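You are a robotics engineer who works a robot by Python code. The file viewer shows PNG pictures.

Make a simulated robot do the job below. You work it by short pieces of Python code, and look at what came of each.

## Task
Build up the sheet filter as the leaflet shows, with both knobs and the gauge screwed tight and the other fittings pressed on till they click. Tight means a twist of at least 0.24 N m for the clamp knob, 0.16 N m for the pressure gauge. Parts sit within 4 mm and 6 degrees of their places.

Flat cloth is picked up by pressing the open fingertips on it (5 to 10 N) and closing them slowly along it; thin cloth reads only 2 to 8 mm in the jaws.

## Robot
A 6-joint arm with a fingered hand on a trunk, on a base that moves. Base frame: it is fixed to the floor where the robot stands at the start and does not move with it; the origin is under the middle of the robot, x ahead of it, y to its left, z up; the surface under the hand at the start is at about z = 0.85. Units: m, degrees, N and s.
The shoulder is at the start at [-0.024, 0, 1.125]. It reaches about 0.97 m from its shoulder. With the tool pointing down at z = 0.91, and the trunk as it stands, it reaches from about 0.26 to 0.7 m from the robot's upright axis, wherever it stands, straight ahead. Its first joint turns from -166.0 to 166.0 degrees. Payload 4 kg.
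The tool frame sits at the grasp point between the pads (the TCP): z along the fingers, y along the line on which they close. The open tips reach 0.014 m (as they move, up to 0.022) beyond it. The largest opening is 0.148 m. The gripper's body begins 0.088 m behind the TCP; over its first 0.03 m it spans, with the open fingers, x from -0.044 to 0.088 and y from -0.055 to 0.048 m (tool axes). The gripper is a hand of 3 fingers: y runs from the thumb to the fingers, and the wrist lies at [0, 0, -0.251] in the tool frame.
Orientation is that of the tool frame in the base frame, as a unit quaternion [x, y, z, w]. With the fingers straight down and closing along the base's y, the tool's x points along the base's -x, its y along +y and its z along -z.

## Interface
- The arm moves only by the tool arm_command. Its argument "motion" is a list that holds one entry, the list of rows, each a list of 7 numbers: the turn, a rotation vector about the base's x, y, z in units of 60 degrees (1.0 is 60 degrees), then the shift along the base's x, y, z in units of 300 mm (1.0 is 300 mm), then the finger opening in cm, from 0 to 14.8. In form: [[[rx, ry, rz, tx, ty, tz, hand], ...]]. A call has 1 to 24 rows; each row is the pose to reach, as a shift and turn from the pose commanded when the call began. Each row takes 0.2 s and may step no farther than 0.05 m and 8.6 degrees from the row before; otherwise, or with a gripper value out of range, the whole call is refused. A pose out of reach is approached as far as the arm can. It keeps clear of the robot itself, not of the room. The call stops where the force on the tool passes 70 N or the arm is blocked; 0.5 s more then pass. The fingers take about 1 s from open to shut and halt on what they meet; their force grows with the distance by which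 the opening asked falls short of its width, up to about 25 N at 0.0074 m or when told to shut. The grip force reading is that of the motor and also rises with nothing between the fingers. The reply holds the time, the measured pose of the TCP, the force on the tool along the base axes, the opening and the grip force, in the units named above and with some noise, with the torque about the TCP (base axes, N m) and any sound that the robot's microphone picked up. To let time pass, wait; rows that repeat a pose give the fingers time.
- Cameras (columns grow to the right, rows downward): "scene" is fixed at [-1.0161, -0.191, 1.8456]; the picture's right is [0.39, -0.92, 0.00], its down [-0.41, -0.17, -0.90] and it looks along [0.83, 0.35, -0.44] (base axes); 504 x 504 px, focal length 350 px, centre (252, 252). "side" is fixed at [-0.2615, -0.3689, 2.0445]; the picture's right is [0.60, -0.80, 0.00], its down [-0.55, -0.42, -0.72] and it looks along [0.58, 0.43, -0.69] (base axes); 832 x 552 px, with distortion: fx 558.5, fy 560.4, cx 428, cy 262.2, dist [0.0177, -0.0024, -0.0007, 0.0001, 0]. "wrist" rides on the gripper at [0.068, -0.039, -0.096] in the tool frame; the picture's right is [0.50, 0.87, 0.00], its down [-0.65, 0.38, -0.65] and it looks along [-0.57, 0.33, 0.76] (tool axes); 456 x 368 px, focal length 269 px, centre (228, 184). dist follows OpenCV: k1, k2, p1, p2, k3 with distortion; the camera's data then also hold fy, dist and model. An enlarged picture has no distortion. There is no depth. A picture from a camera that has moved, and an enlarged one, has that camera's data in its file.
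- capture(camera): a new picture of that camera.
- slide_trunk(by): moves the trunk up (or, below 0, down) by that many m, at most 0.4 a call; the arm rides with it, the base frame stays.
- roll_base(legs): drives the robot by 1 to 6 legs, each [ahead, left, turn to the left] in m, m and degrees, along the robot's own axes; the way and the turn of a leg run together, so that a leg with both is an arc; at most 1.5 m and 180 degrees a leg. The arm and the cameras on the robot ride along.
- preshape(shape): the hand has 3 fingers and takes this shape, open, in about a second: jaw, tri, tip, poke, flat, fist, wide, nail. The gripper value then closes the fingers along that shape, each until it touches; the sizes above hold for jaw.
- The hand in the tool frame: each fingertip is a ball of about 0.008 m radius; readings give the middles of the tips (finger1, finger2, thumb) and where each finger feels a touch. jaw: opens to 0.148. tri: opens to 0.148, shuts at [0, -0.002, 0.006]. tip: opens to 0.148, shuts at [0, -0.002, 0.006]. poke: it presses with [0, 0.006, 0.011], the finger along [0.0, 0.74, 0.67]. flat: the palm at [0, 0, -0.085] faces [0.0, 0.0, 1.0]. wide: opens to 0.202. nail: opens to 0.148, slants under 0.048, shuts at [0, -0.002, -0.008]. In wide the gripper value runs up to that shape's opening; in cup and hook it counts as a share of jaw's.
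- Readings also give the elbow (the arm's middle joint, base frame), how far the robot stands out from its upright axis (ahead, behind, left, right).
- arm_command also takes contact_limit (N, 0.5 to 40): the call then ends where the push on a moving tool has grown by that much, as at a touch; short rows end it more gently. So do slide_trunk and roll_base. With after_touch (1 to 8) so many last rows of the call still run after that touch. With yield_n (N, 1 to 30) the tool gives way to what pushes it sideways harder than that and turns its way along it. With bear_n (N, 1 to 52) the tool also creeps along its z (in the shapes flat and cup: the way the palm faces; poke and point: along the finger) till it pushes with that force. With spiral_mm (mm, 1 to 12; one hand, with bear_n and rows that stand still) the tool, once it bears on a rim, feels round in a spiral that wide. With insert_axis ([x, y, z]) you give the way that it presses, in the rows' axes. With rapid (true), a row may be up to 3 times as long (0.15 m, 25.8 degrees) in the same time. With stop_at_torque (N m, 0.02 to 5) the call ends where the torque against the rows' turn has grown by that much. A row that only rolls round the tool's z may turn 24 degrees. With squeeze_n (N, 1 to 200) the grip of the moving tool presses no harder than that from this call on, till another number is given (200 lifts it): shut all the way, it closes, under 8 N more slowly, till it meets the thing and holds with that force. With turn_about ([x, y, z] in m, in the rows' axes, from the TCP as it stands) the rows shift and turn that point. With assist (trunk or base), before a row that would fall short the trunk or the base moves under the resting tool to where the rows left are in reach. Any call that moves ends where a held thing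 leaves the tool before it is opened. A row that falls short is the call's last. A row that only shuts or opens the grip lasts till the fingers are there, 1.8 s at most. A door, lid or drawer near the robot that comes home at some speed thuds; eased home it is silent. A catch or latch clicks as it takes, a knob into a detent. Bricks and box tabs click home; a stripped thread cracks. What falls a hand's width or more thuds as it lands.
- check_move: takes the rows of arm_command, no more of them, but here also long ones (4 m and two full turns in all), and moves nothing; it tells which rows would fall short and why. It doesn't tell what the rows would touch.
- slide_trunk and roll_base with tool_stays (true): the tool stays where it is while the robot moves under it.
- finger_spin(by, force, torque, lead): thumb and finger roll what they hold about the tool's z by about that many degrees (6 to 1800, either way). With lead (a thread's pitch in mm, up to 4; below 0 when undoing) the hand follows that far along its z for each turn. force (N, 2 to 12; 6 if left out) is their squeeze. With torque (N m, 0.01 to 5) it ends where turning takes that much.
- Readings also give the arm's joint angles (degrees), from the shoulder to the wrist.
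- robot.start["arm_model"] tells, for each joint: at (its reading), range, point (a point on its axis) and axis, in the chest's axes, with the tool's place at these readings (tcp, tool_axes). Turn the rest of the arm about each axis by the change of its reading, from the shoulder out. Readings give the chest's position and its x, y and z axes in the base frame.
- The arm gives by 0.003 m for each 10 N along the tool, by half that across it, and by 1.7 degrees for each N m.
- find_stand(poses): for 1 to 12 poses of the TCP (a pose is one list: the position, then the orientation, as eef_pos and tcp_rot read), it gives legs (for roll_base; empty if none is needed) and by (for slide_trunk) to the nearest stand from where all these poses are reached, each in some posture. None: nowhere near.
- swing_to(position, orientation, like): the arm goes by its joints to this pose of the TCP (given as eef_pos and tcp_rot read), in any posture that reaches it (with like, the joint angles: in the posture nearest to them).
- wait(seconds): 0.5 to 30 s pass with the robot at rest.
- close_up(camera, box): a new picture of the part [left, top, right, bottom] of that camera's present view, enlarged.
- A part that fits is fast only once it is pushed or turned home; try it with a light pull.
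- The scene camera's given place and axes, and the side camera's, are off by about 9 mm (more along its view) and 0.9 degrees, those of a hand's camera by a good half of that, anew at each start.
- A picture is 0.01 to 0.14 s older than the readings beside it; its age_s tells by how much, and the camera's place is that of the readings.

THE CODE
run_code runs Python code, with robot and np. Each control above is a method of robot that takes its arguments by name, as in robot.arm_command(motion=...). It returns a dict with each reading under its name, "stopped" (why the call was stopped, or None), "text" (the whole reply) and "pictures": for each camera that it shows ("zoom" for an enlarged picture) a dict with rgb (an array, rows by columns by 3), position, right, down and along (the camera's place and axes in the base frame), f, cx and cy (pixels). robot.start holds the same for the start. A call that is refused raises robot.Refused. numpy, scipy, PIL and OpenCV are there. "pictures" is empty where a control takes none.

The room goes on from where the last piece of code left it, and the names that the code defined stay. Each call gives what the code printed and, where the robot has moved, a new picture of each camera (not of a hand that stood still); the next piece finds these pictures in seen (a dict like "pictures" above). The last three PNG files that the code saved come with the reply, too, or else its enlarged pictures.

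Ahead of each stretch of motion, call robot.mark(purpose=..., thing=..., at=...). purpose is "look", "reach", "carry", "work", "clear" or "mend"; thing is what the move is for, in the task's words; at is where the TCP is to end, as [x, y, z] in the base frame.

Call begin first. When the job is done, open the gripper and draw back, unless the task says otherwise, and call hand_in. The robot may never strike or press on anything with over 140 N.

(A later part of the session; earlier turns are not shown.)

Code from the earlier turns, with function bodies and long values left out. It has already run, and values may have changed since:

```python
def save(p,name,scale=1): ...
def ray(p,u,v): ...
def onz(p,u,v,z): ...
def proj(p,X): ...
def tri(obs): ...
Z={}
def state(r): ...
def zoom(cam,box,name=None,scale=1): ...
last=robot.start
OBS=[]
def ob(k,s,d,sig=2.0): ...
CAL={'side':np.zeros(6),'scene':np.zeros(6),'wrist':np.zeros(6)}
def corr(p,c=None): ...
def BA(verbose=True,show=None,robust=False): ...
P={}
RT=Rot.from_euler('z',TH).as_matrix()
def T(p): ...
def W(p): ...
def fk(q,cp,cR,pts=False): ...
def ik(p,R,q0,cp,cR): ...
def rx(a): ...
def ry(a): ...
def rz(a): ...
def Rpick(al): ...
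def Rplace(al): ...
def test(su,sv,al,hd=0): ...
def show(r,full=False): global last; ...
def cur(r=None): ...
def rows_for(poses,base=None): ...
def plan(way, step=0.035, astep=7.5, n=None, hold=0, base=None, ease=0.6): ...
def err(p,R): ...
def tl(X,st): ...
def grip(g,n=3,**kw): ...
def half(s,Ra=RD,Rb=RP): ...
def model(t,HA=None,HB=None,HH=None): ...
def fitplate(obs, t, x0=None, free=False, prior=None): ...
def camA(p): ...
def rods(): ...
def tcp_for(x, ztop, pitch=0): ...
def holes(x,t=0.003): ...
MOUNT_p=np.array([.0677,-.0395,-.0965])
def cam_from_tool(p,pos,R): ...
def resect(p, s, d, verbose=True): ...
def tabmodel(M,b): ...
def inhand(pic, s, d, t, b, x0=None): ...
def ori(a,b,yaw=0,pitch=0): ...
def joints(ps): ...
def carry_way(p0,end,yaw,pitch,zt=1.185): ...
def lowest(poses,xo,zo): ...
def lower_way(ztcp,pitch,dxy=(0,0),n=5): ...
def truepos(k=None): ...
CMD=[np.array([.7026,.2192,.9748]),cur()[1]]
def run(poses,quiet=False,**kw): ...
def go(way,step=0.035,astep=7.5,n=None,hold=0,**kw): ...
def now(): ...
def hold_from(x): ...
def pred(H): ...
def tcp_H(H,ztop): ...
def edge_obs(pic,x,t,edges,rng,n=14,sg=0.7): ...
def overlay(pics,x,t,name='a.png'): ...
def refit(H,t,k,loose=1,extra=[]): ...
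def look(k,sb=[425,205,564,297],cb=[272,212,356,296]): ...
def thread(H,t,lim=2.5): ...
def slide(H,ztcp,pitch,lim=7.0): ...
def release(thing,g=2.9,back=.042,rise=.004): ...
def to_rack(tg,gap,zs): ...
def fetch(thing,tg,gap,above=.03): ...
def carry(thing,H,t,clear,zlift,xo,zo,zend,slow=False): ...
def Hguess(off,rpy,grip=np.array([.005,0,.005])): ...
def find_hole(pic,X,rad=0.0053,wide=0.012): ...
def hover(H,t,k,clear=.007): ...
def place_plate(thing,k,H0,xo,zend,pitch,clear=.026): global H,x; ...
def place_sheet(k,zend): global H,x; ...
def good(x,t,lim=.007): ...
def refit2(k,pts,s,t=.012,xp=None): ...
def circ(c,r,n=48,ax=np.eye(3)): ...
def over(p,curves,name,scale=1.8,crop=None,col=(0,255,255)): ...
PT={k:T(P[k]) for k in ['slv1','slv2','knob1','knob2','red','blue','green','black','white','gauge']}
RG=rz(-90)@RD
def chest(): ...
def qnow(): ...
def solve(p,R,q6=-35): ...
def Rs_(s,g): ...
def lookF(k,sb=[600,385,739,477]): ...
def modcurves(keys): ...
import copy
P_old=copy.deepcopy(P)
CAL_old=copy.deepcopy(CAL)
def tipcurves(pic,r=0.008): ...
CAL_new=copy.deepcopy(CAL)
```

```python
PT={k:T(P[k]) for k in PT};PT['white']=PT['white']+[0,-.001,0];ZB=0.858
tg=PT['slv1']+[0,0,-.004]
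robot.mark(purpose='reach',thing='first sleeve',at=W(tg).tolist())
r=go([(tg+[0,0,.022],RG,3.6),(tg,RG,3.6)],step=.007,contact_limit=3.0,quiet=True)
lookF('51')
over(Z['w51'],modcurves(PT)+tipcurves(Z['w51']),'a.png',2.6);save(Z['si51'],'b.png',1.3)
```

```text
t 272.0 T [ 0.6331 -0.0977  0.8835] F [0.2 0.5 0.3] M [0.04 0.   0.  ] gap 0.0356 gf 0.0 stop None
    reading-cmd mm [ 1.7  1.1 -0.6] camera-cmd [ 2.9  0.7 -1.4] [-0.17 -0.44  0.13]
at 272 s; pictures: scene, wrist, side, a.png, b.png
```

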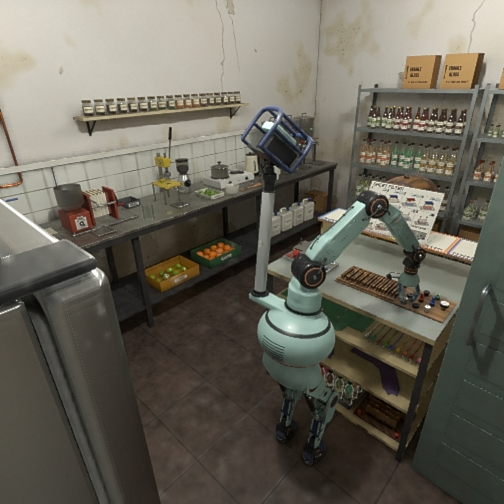

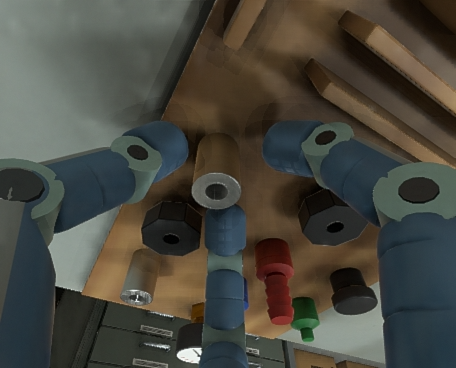

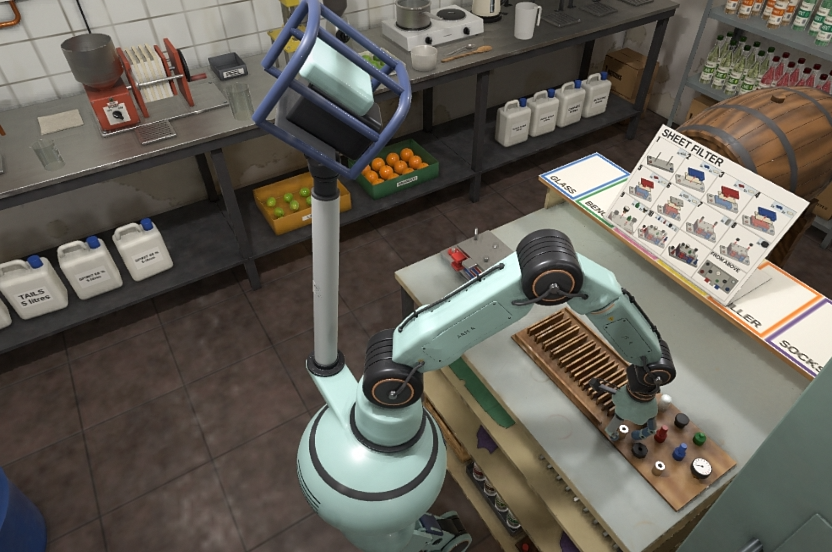

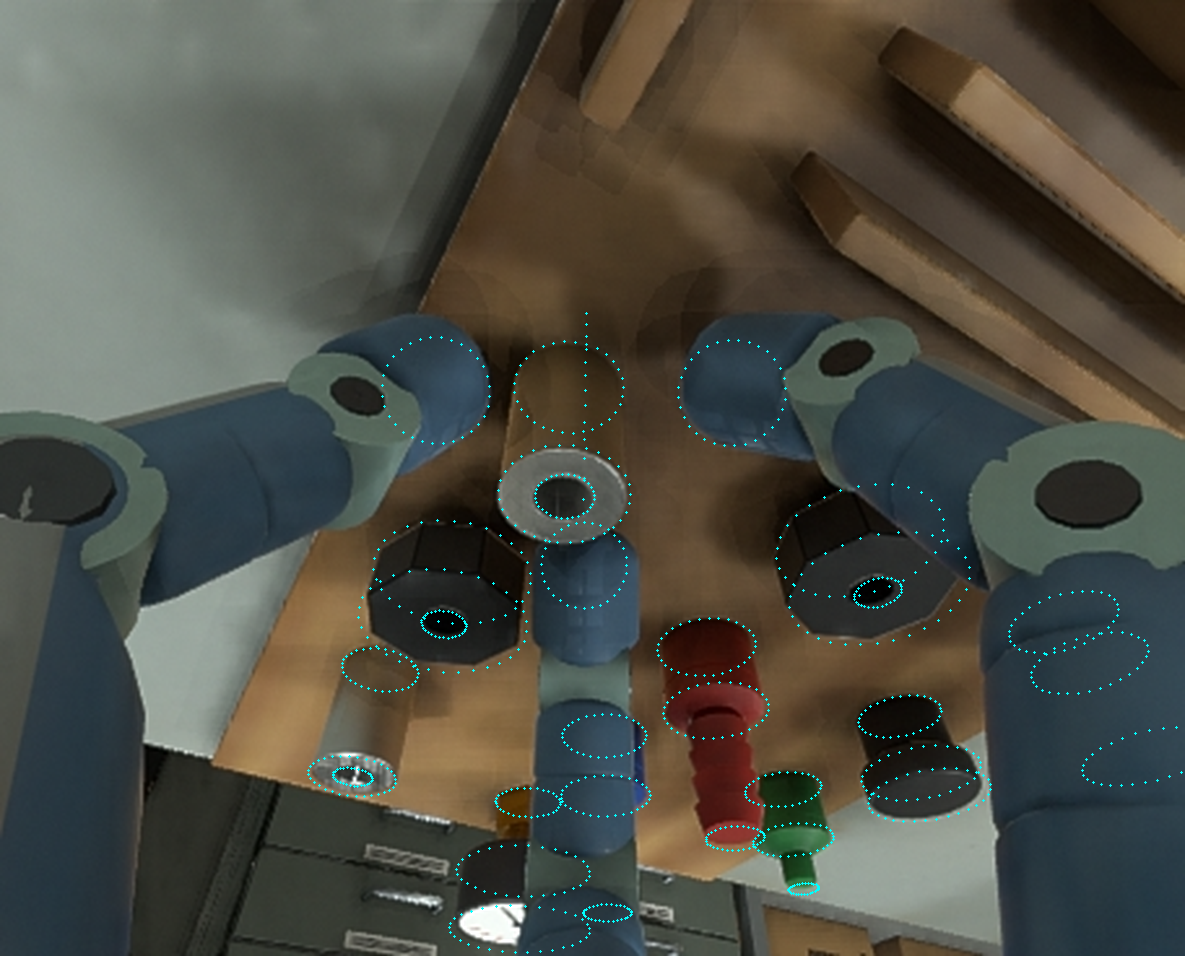

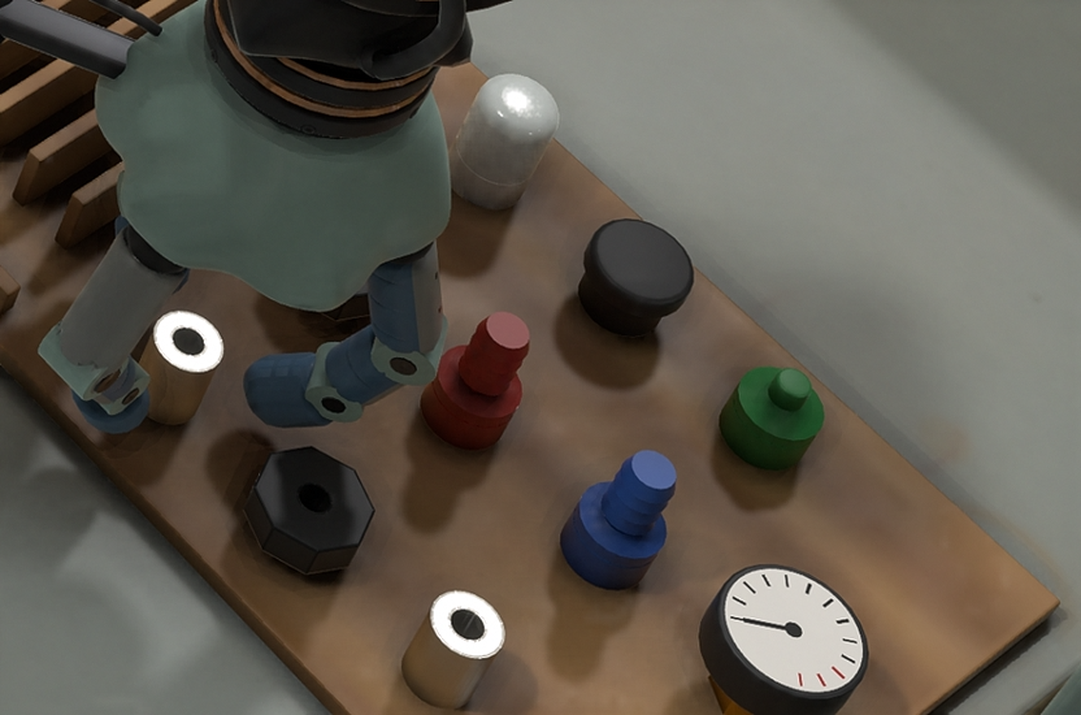

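```python
c=CMD[0]+[-.0027,-.0008,.0005]
r=run([(c,RG,3.2),(c,RG,2.8),(c,RG,2.3),(c,RG,1.6),(c,RG,0),(c,RG,0),(c,RG,0)])
lookF('52')
over(Z['w52'],modcurves(['slv1','knob1','knob2'])+tipcurves(Z['w52']),'a.png',2.6);save(Z['si52'],'b.png',1.3)
```

```text
t 273.8 T [ 0.6312 -0.0997  0.883 ] F [0.4 0.7 1.3] M [-0.04 -0.01 -0.01] gap 0.0218 gf 19.2 stop None
    mean force: [-0.08, -0.21, -0.15] | fingertips: [[0.0129, 0.0064, 0.0037], [-0.013, 0.0074, 0.0022], [0.0003, -0.0148, 0.0039]] | touch: [[0.0064, 0.0051, 0.0039], [-0.0083, 0.0051, 0.003], [-0.001, -0.01, 0.0038]] | joints allow a turn about the tool's z of: [210.0, -130.0]
    reading-cmd mm [ 2.5 -0.2 -1.6] camera-cmd [ 0.9  1.7 -0.9] [-0.17 -0.44  0.13]
at 274 s; pictures: scene, wrist, side, a.png, b.png
```

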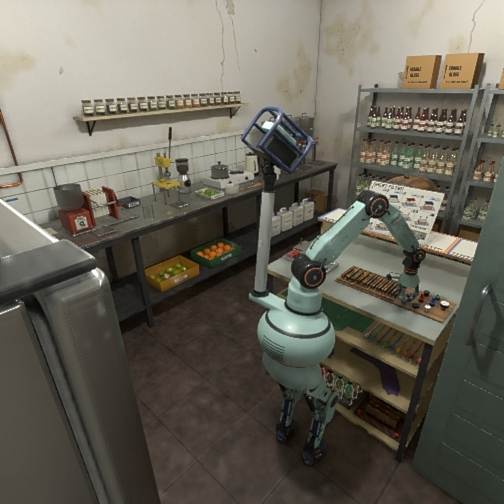

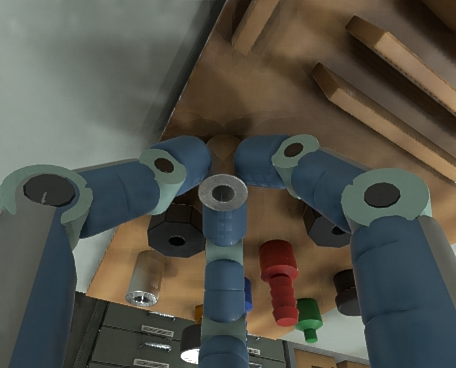

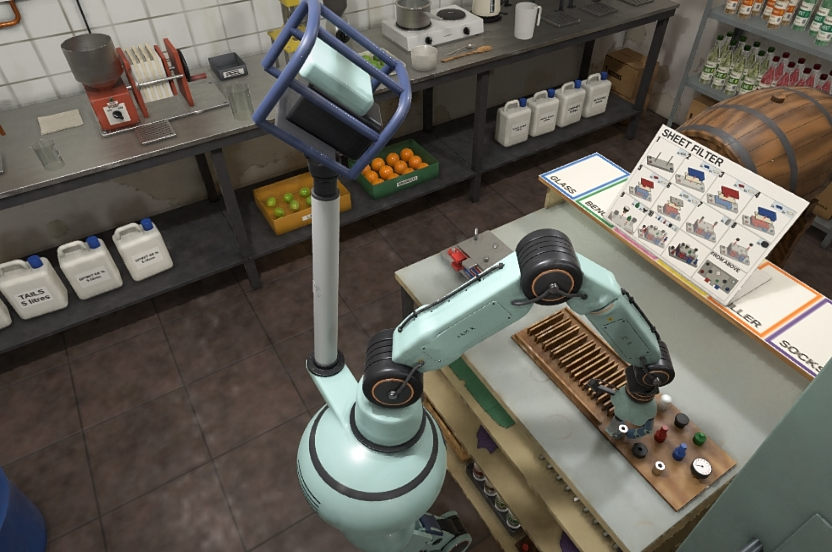

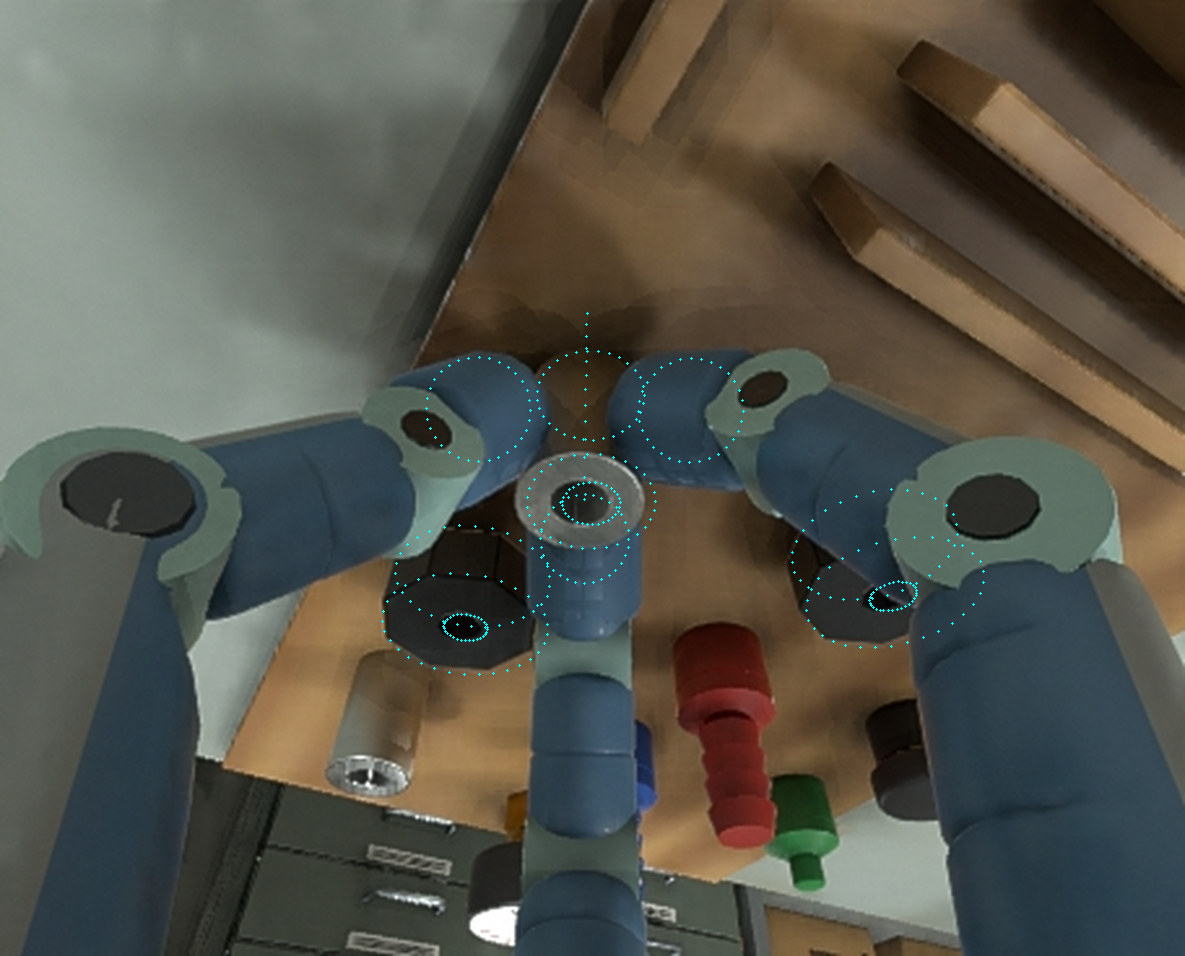

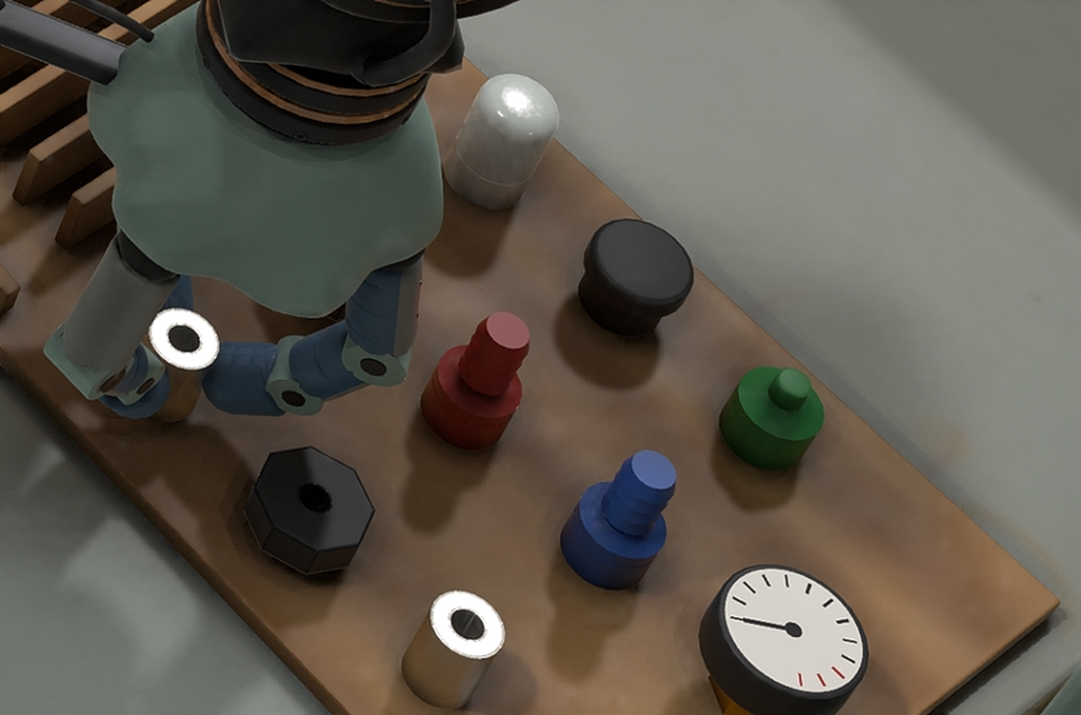

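```python
def carry_way(dst,R,gap=0,lift=.04,zmid=None,over_=0.025):
    p,R0=CMD;dst=np.array(dst);zm=zmid or dst[2]+over_
    mid=.5*(p+dst)
    return [(p+[0,0.002*np.sign(dst[1]-p[1]),lift],R0,gap),([mid[0]-.01,mid[1]-.06*np.sign(dst[1]-p[1]),zm-.005],half(.45,R0,R),gap),([dst[0]-.002,dst[1]-.03*np.sign(dst[1]-p[1]),dst[2]+over_*.85],half(.97,R0,R),gap),(dst,R,gap)]
rodR,rodL=T(P['rodR']),T(P['rodL'])
dst=rodL+[0.001,0.001,.034]
robot.mark(purpose='carry',thing='first sleeve',at=W([rodL[0],rodL[1],.975]).tolist())
ps=plan(carry_way(dst,RG),step=.04,base=tuple(CMD));print(len(ps));joints(ps)
r=run(ps,quiet=True)
look('53',sb=[425,190,564,282])
cv=[circ(rodL,.004),circ(rodR,.004)]
over(Z['w53'],cv+tipcurves(Z['w53']),'a.png',2.6);over(Z['si53'],cv,'b.png',1.5);over(Z['sc53'],cv,'c.png',2)
```

```text
22
max joint step [5. 4. 6. 1. 3. 6.] min|J5| 40.0 end [-39.  41.  63.  -5.  71.  41.] 0.0
t 278.6 T [0.6904 0.567  1.0192] F [ 0.  -0.6 -0.8] M [ 0.01 -0.01 -0.02] gap 0.0218 gf 24.6 stop None
    reading-cmd mm [ 2.9  2.2 -4.3] camera-cmd [ 2.8  2.7 -4. ] [-0.29 -0.22  0.22]
at 279 s; pictures: scene, wrist, side, a.png, b.png, c.png
```

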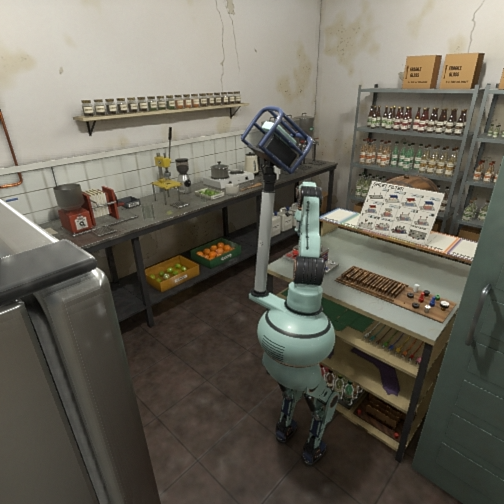

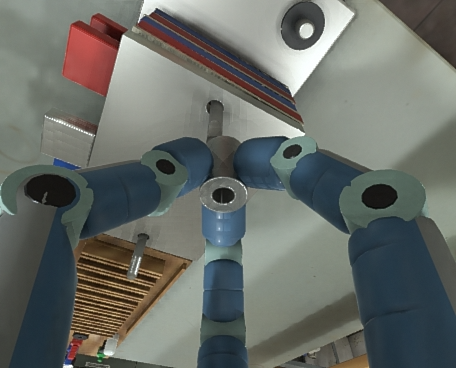

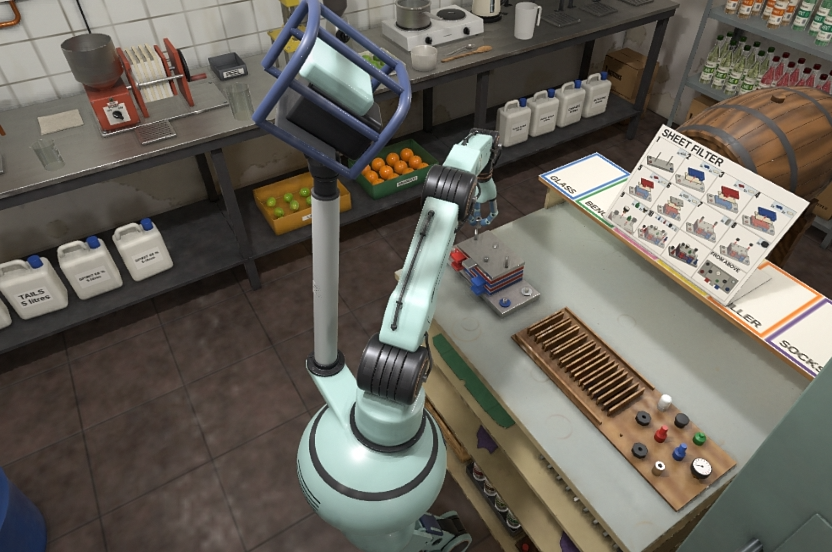

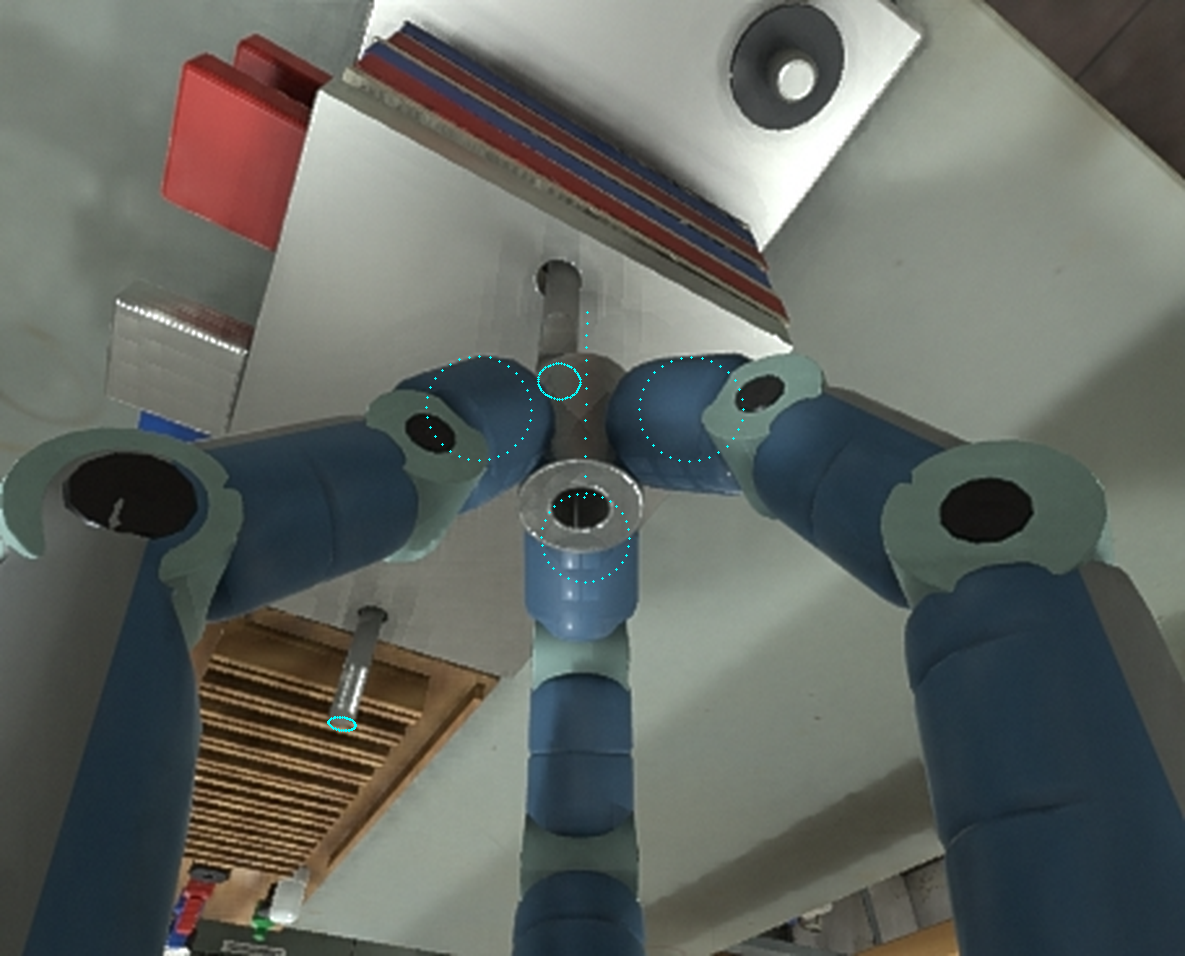

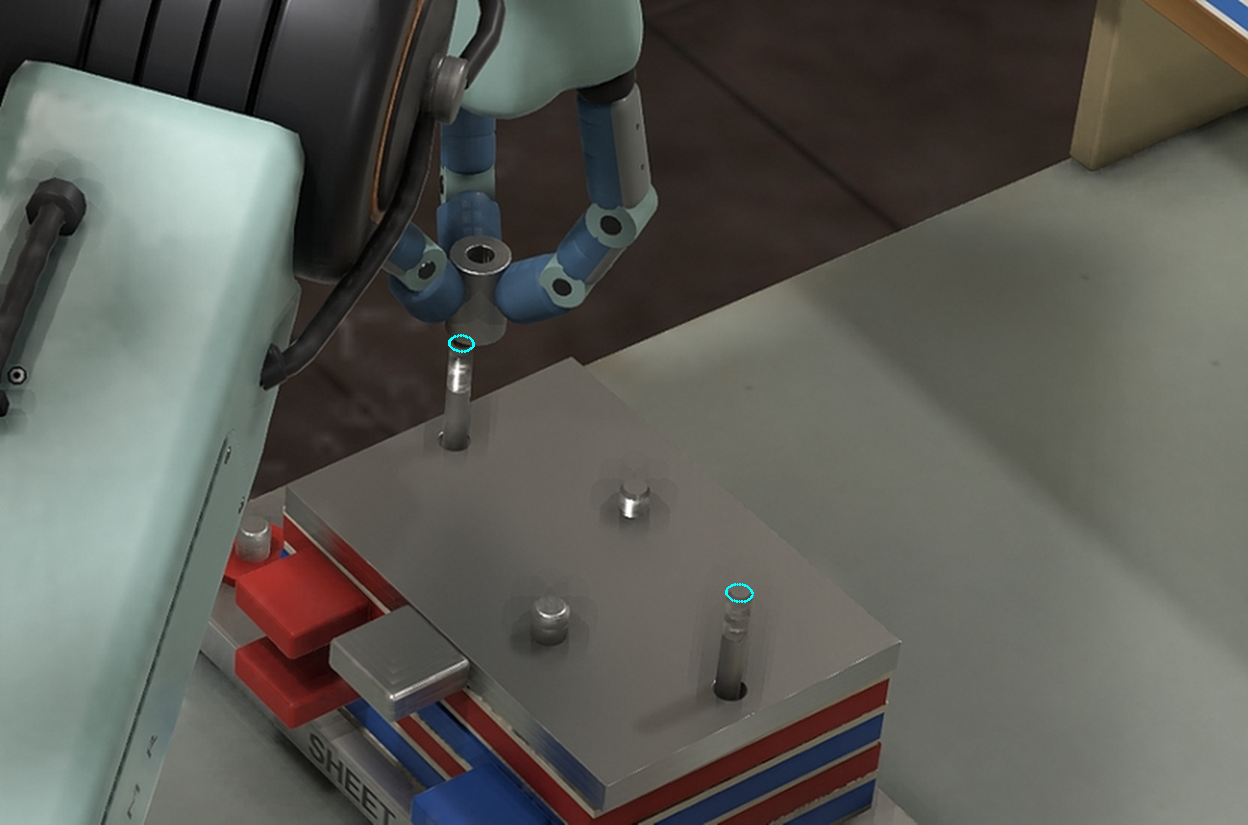

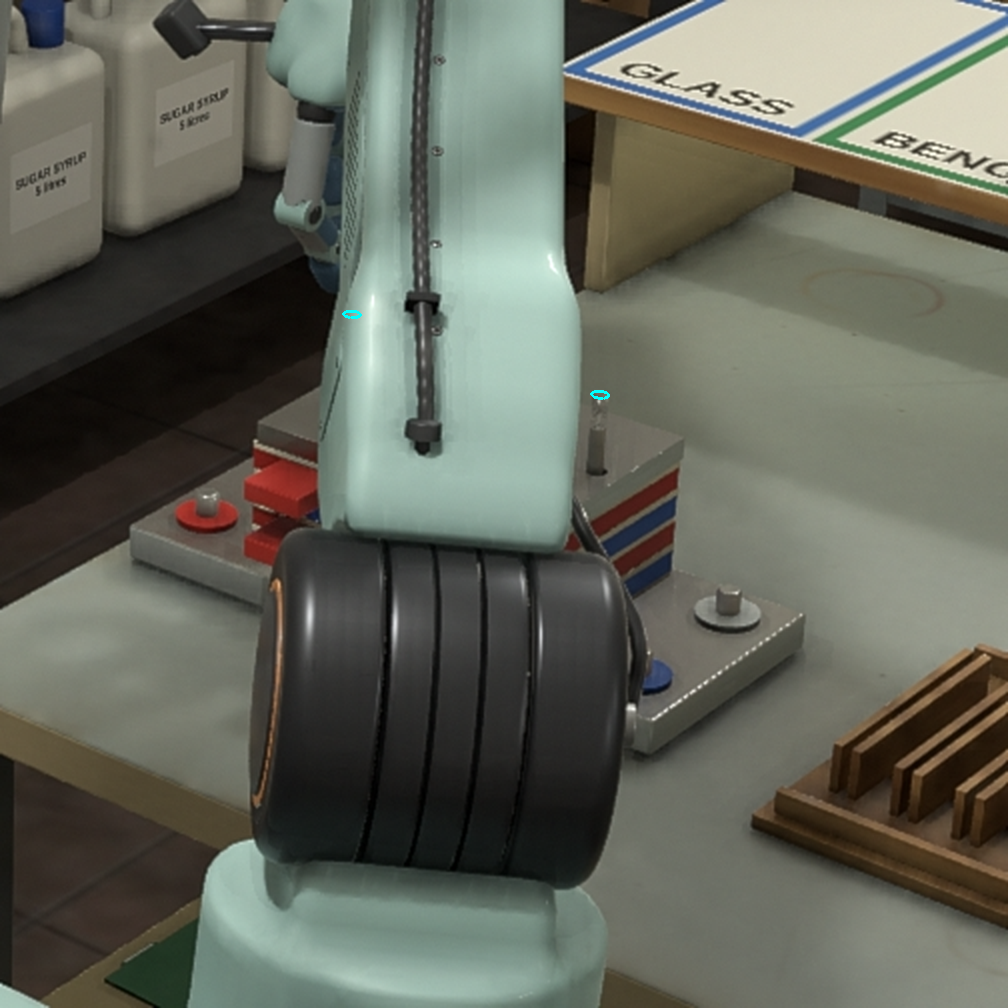

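```python
Z['w53z']=zoom('wrist',[165,85,289,225]);Z['si53z']=zoom('side',[452,208,508,245])
X,e=tri([(corr(Z['w53']),581/2.6,508/2.6),(corr(Z['si53']),481/1.5,255/1.5)]);top=T(X);print(top,e,top-rodL, top-truepos())
cv=[circ(rodL,.004),circ(rodL-[0,0,.042],.004),circ(top,.01),circ(top,.0045),circ(top-[0,0,.03],.01)]
over(Z['w53z'],cv,'a.png',2.6);over(Z['si53z'],cv,'b.png',1.5)
```

```text
[0.6917 0.5646 1.0231] [0.000691047346787043, 0.0006910473467871147] [0.0053 0.0009 0.0336] [ 0.0015 -0.0028  0.0036]
at 279 s; pictures: a.png, b.png
```

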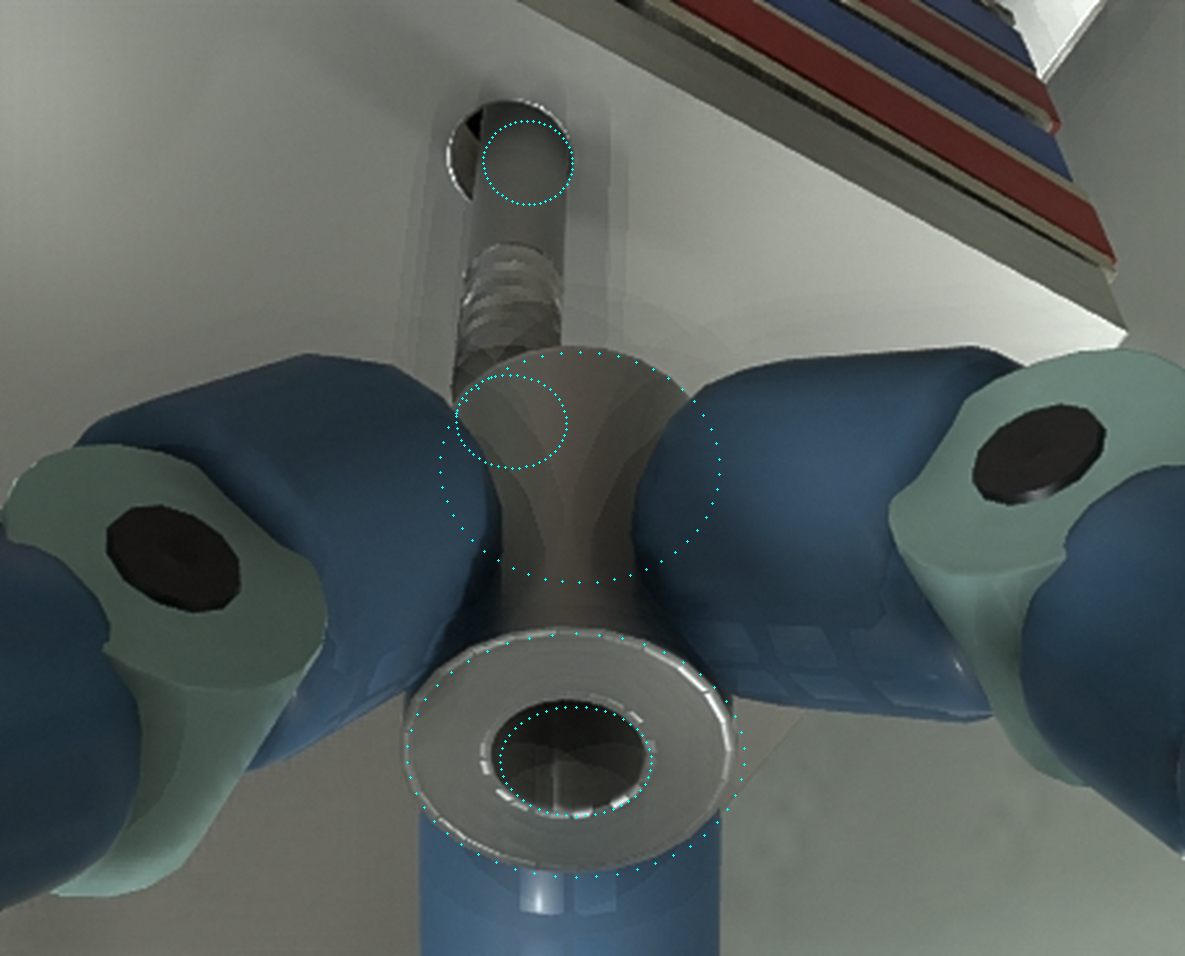

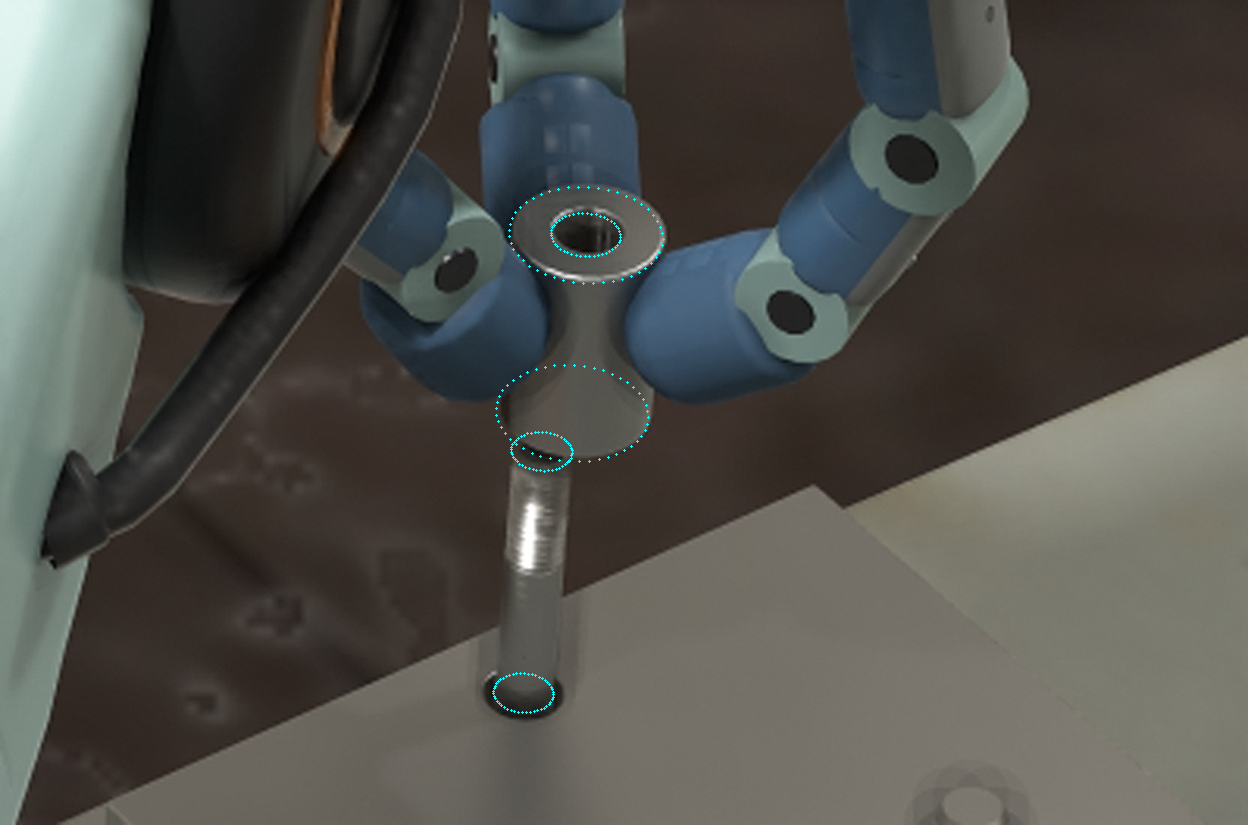

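```python
r=go([(CMD[0]+[-.0057,-.0003,0],RG,0)],step=.003,quiet=True)
Z['w54z']=zoom('wrist',[165,85,289,225]);Z['si54z']=zoom('side',[452,208,508,245])
cv=[circ(rodL,.004),circ(rodL-[0,0,.042],.004),circ(rodL+[0,0,.0336],.01),circ(rodL+[0,0,.0336],.0045),circ(rodL+[0,0,.0036],.01)]
over(Z['w54z'],cv,'a.png',2.6);over(Z['si54z'],cv,'b.png',1.5)
```

```text
t 279.5 T [0.6841 0.5662 1.0212] F [-0.  -0.5 -0.3] M [-0.02  0.02  0.01] gap 0.022 gf 24.7 stop None
    reading-cmd mm [ 2.4  1.7 -2.3] camera-cmd [ 2.   0.8 -2.3] [-0.26 -0.38  0.22]
at 280 s; pictures: scene, wrist, side, a.png, b.png
```

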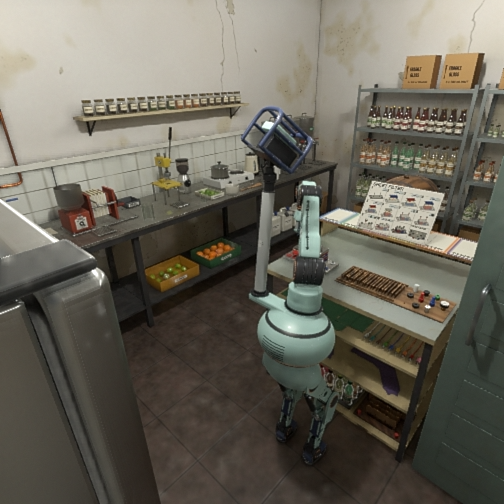

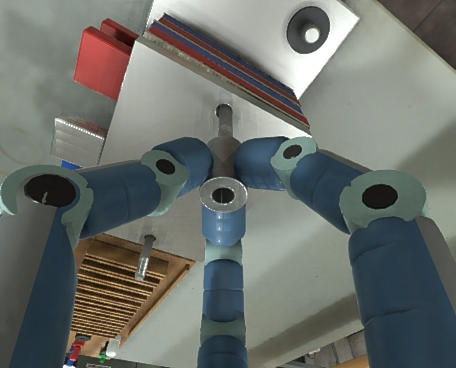

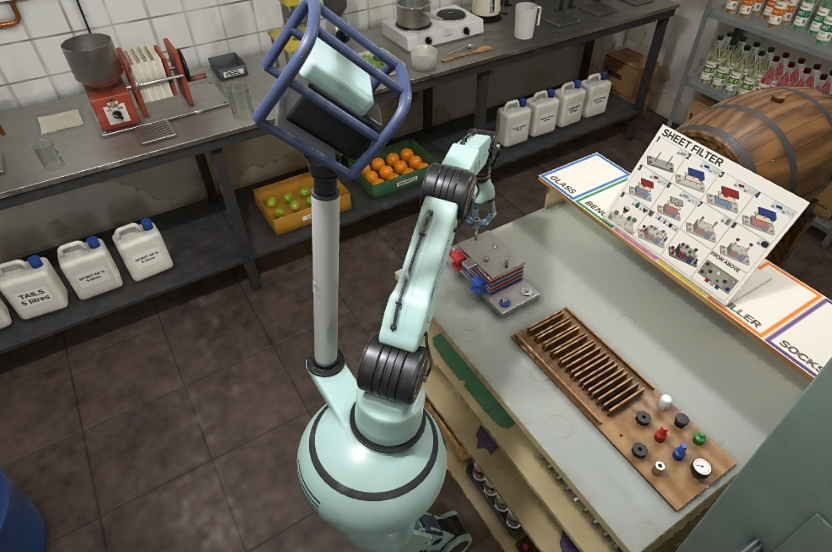

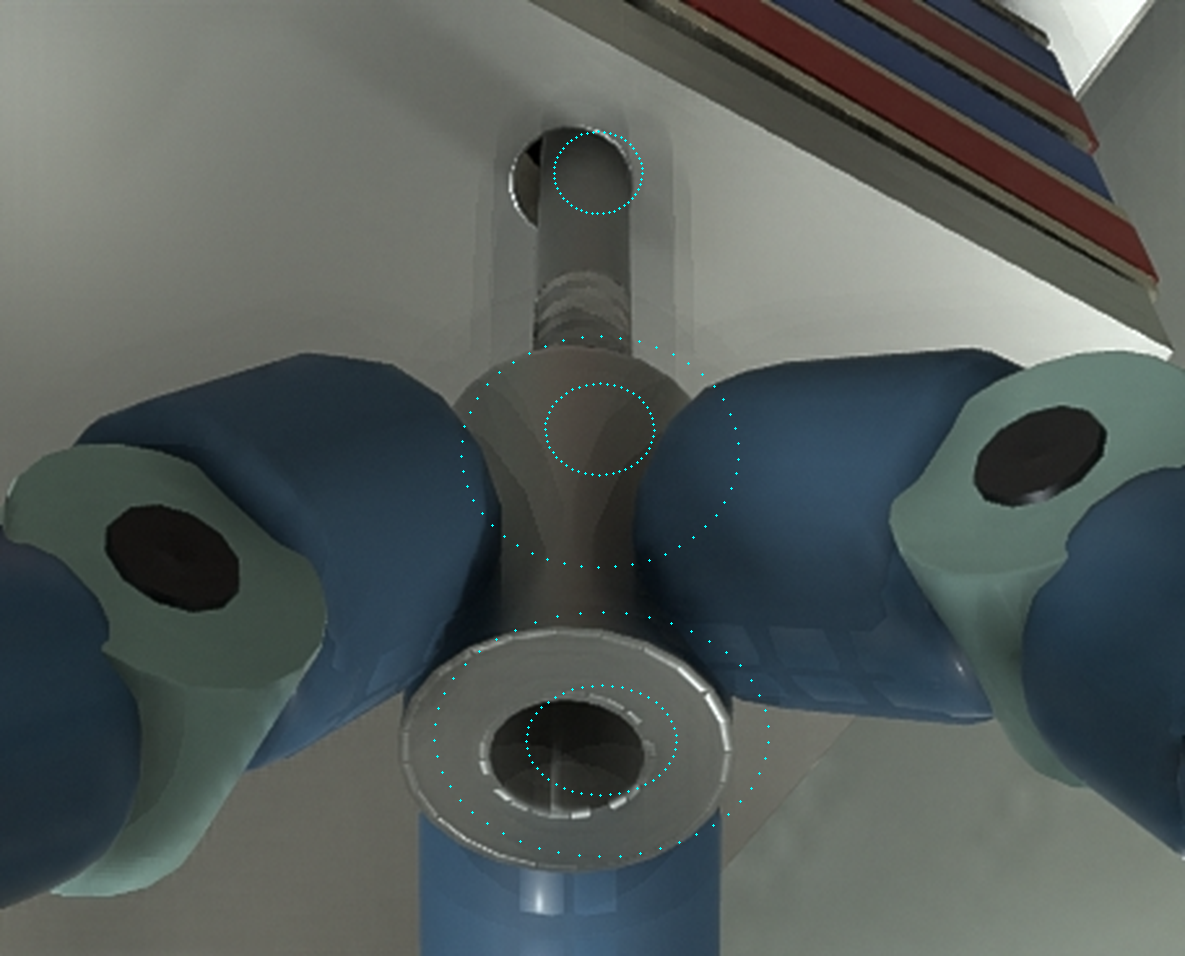

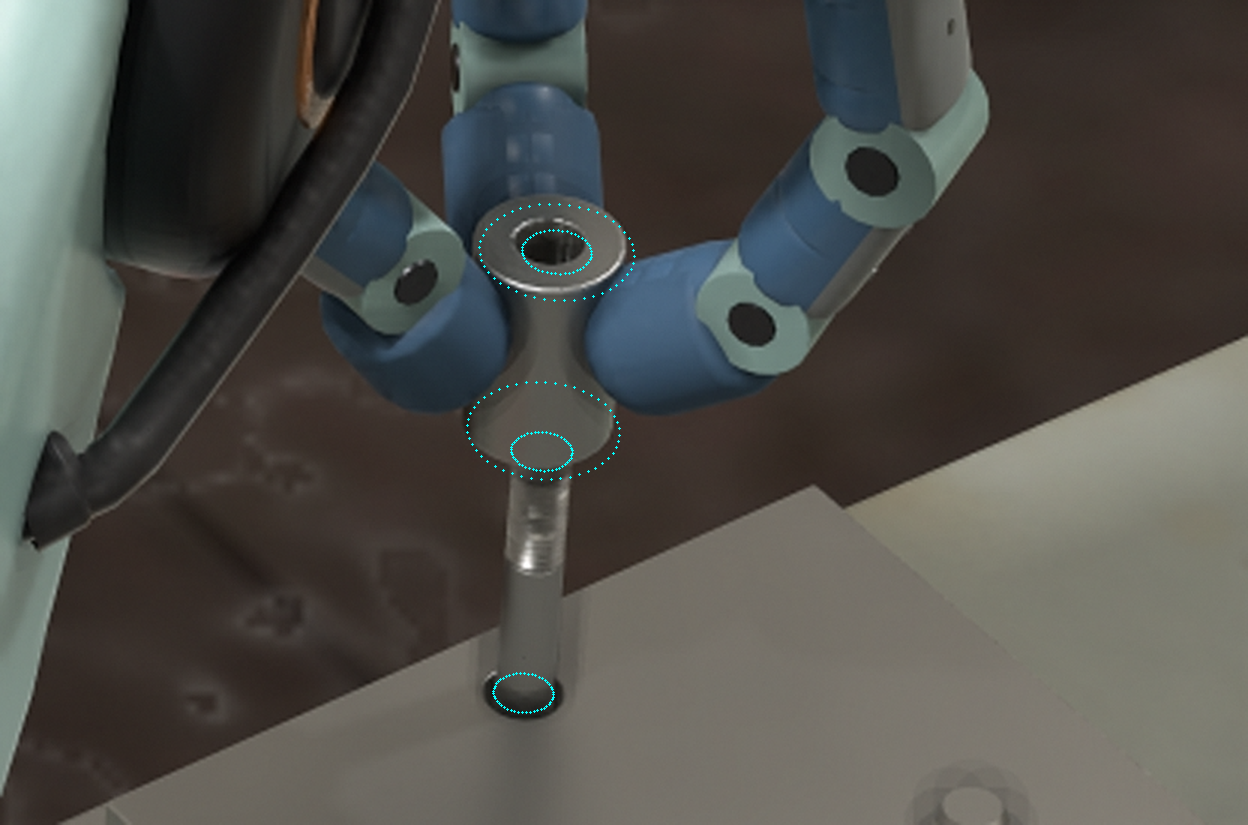

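```python
c0=CMD[0].copy()
r=go([(c0+[.0006,0,-.004],RG,0),(c0+[.0006,0,-.053],RG,0)],step=.005,contact_limit=4.0)
Z['w55z']=zoom('wrist',[165,85,289,225]);Z['si55z']=zoom('side',[452,208,508,245])
save(Z['w55z'],'a.png',2);save(Z['si55z'],'b.png',1.2);print(CMD[0])
```

```text
t 282.7 T [0.6852 0.5658 0.9751] F [-1.1  0.2  0.9] M [ 0.03 -0.01 -0.01] gap 0.0218 gf 25.2 stop stopped in row 13: the force on the tool changed by as much as was asked; the commanded pose now lies on the row's line, as far along as the tool got
    fingertips: [[0.0111, 0.0067, 0.0028], [-0.0128, 0.0068, 0.0046], [0.0005, -0.014, 0.0038]] | touch: [[0.0064, 0.0046, 0.0029], [-0.0088, 0.0049, 0.0048], [-0.002, -0.0087, 0.0042]] | joints allow a turn about the tool's z of: [130.0, -210.0]
    reading-cmd mm [2.9 1.4 0. ] camera-cmd [ 3.5  1.7 -1.9] [-0.26 -0.38  0.22]
[0.6824 0.5645 0.9751]
at 283 s; pictures: scene, wrist, side, a.png, b.png
```

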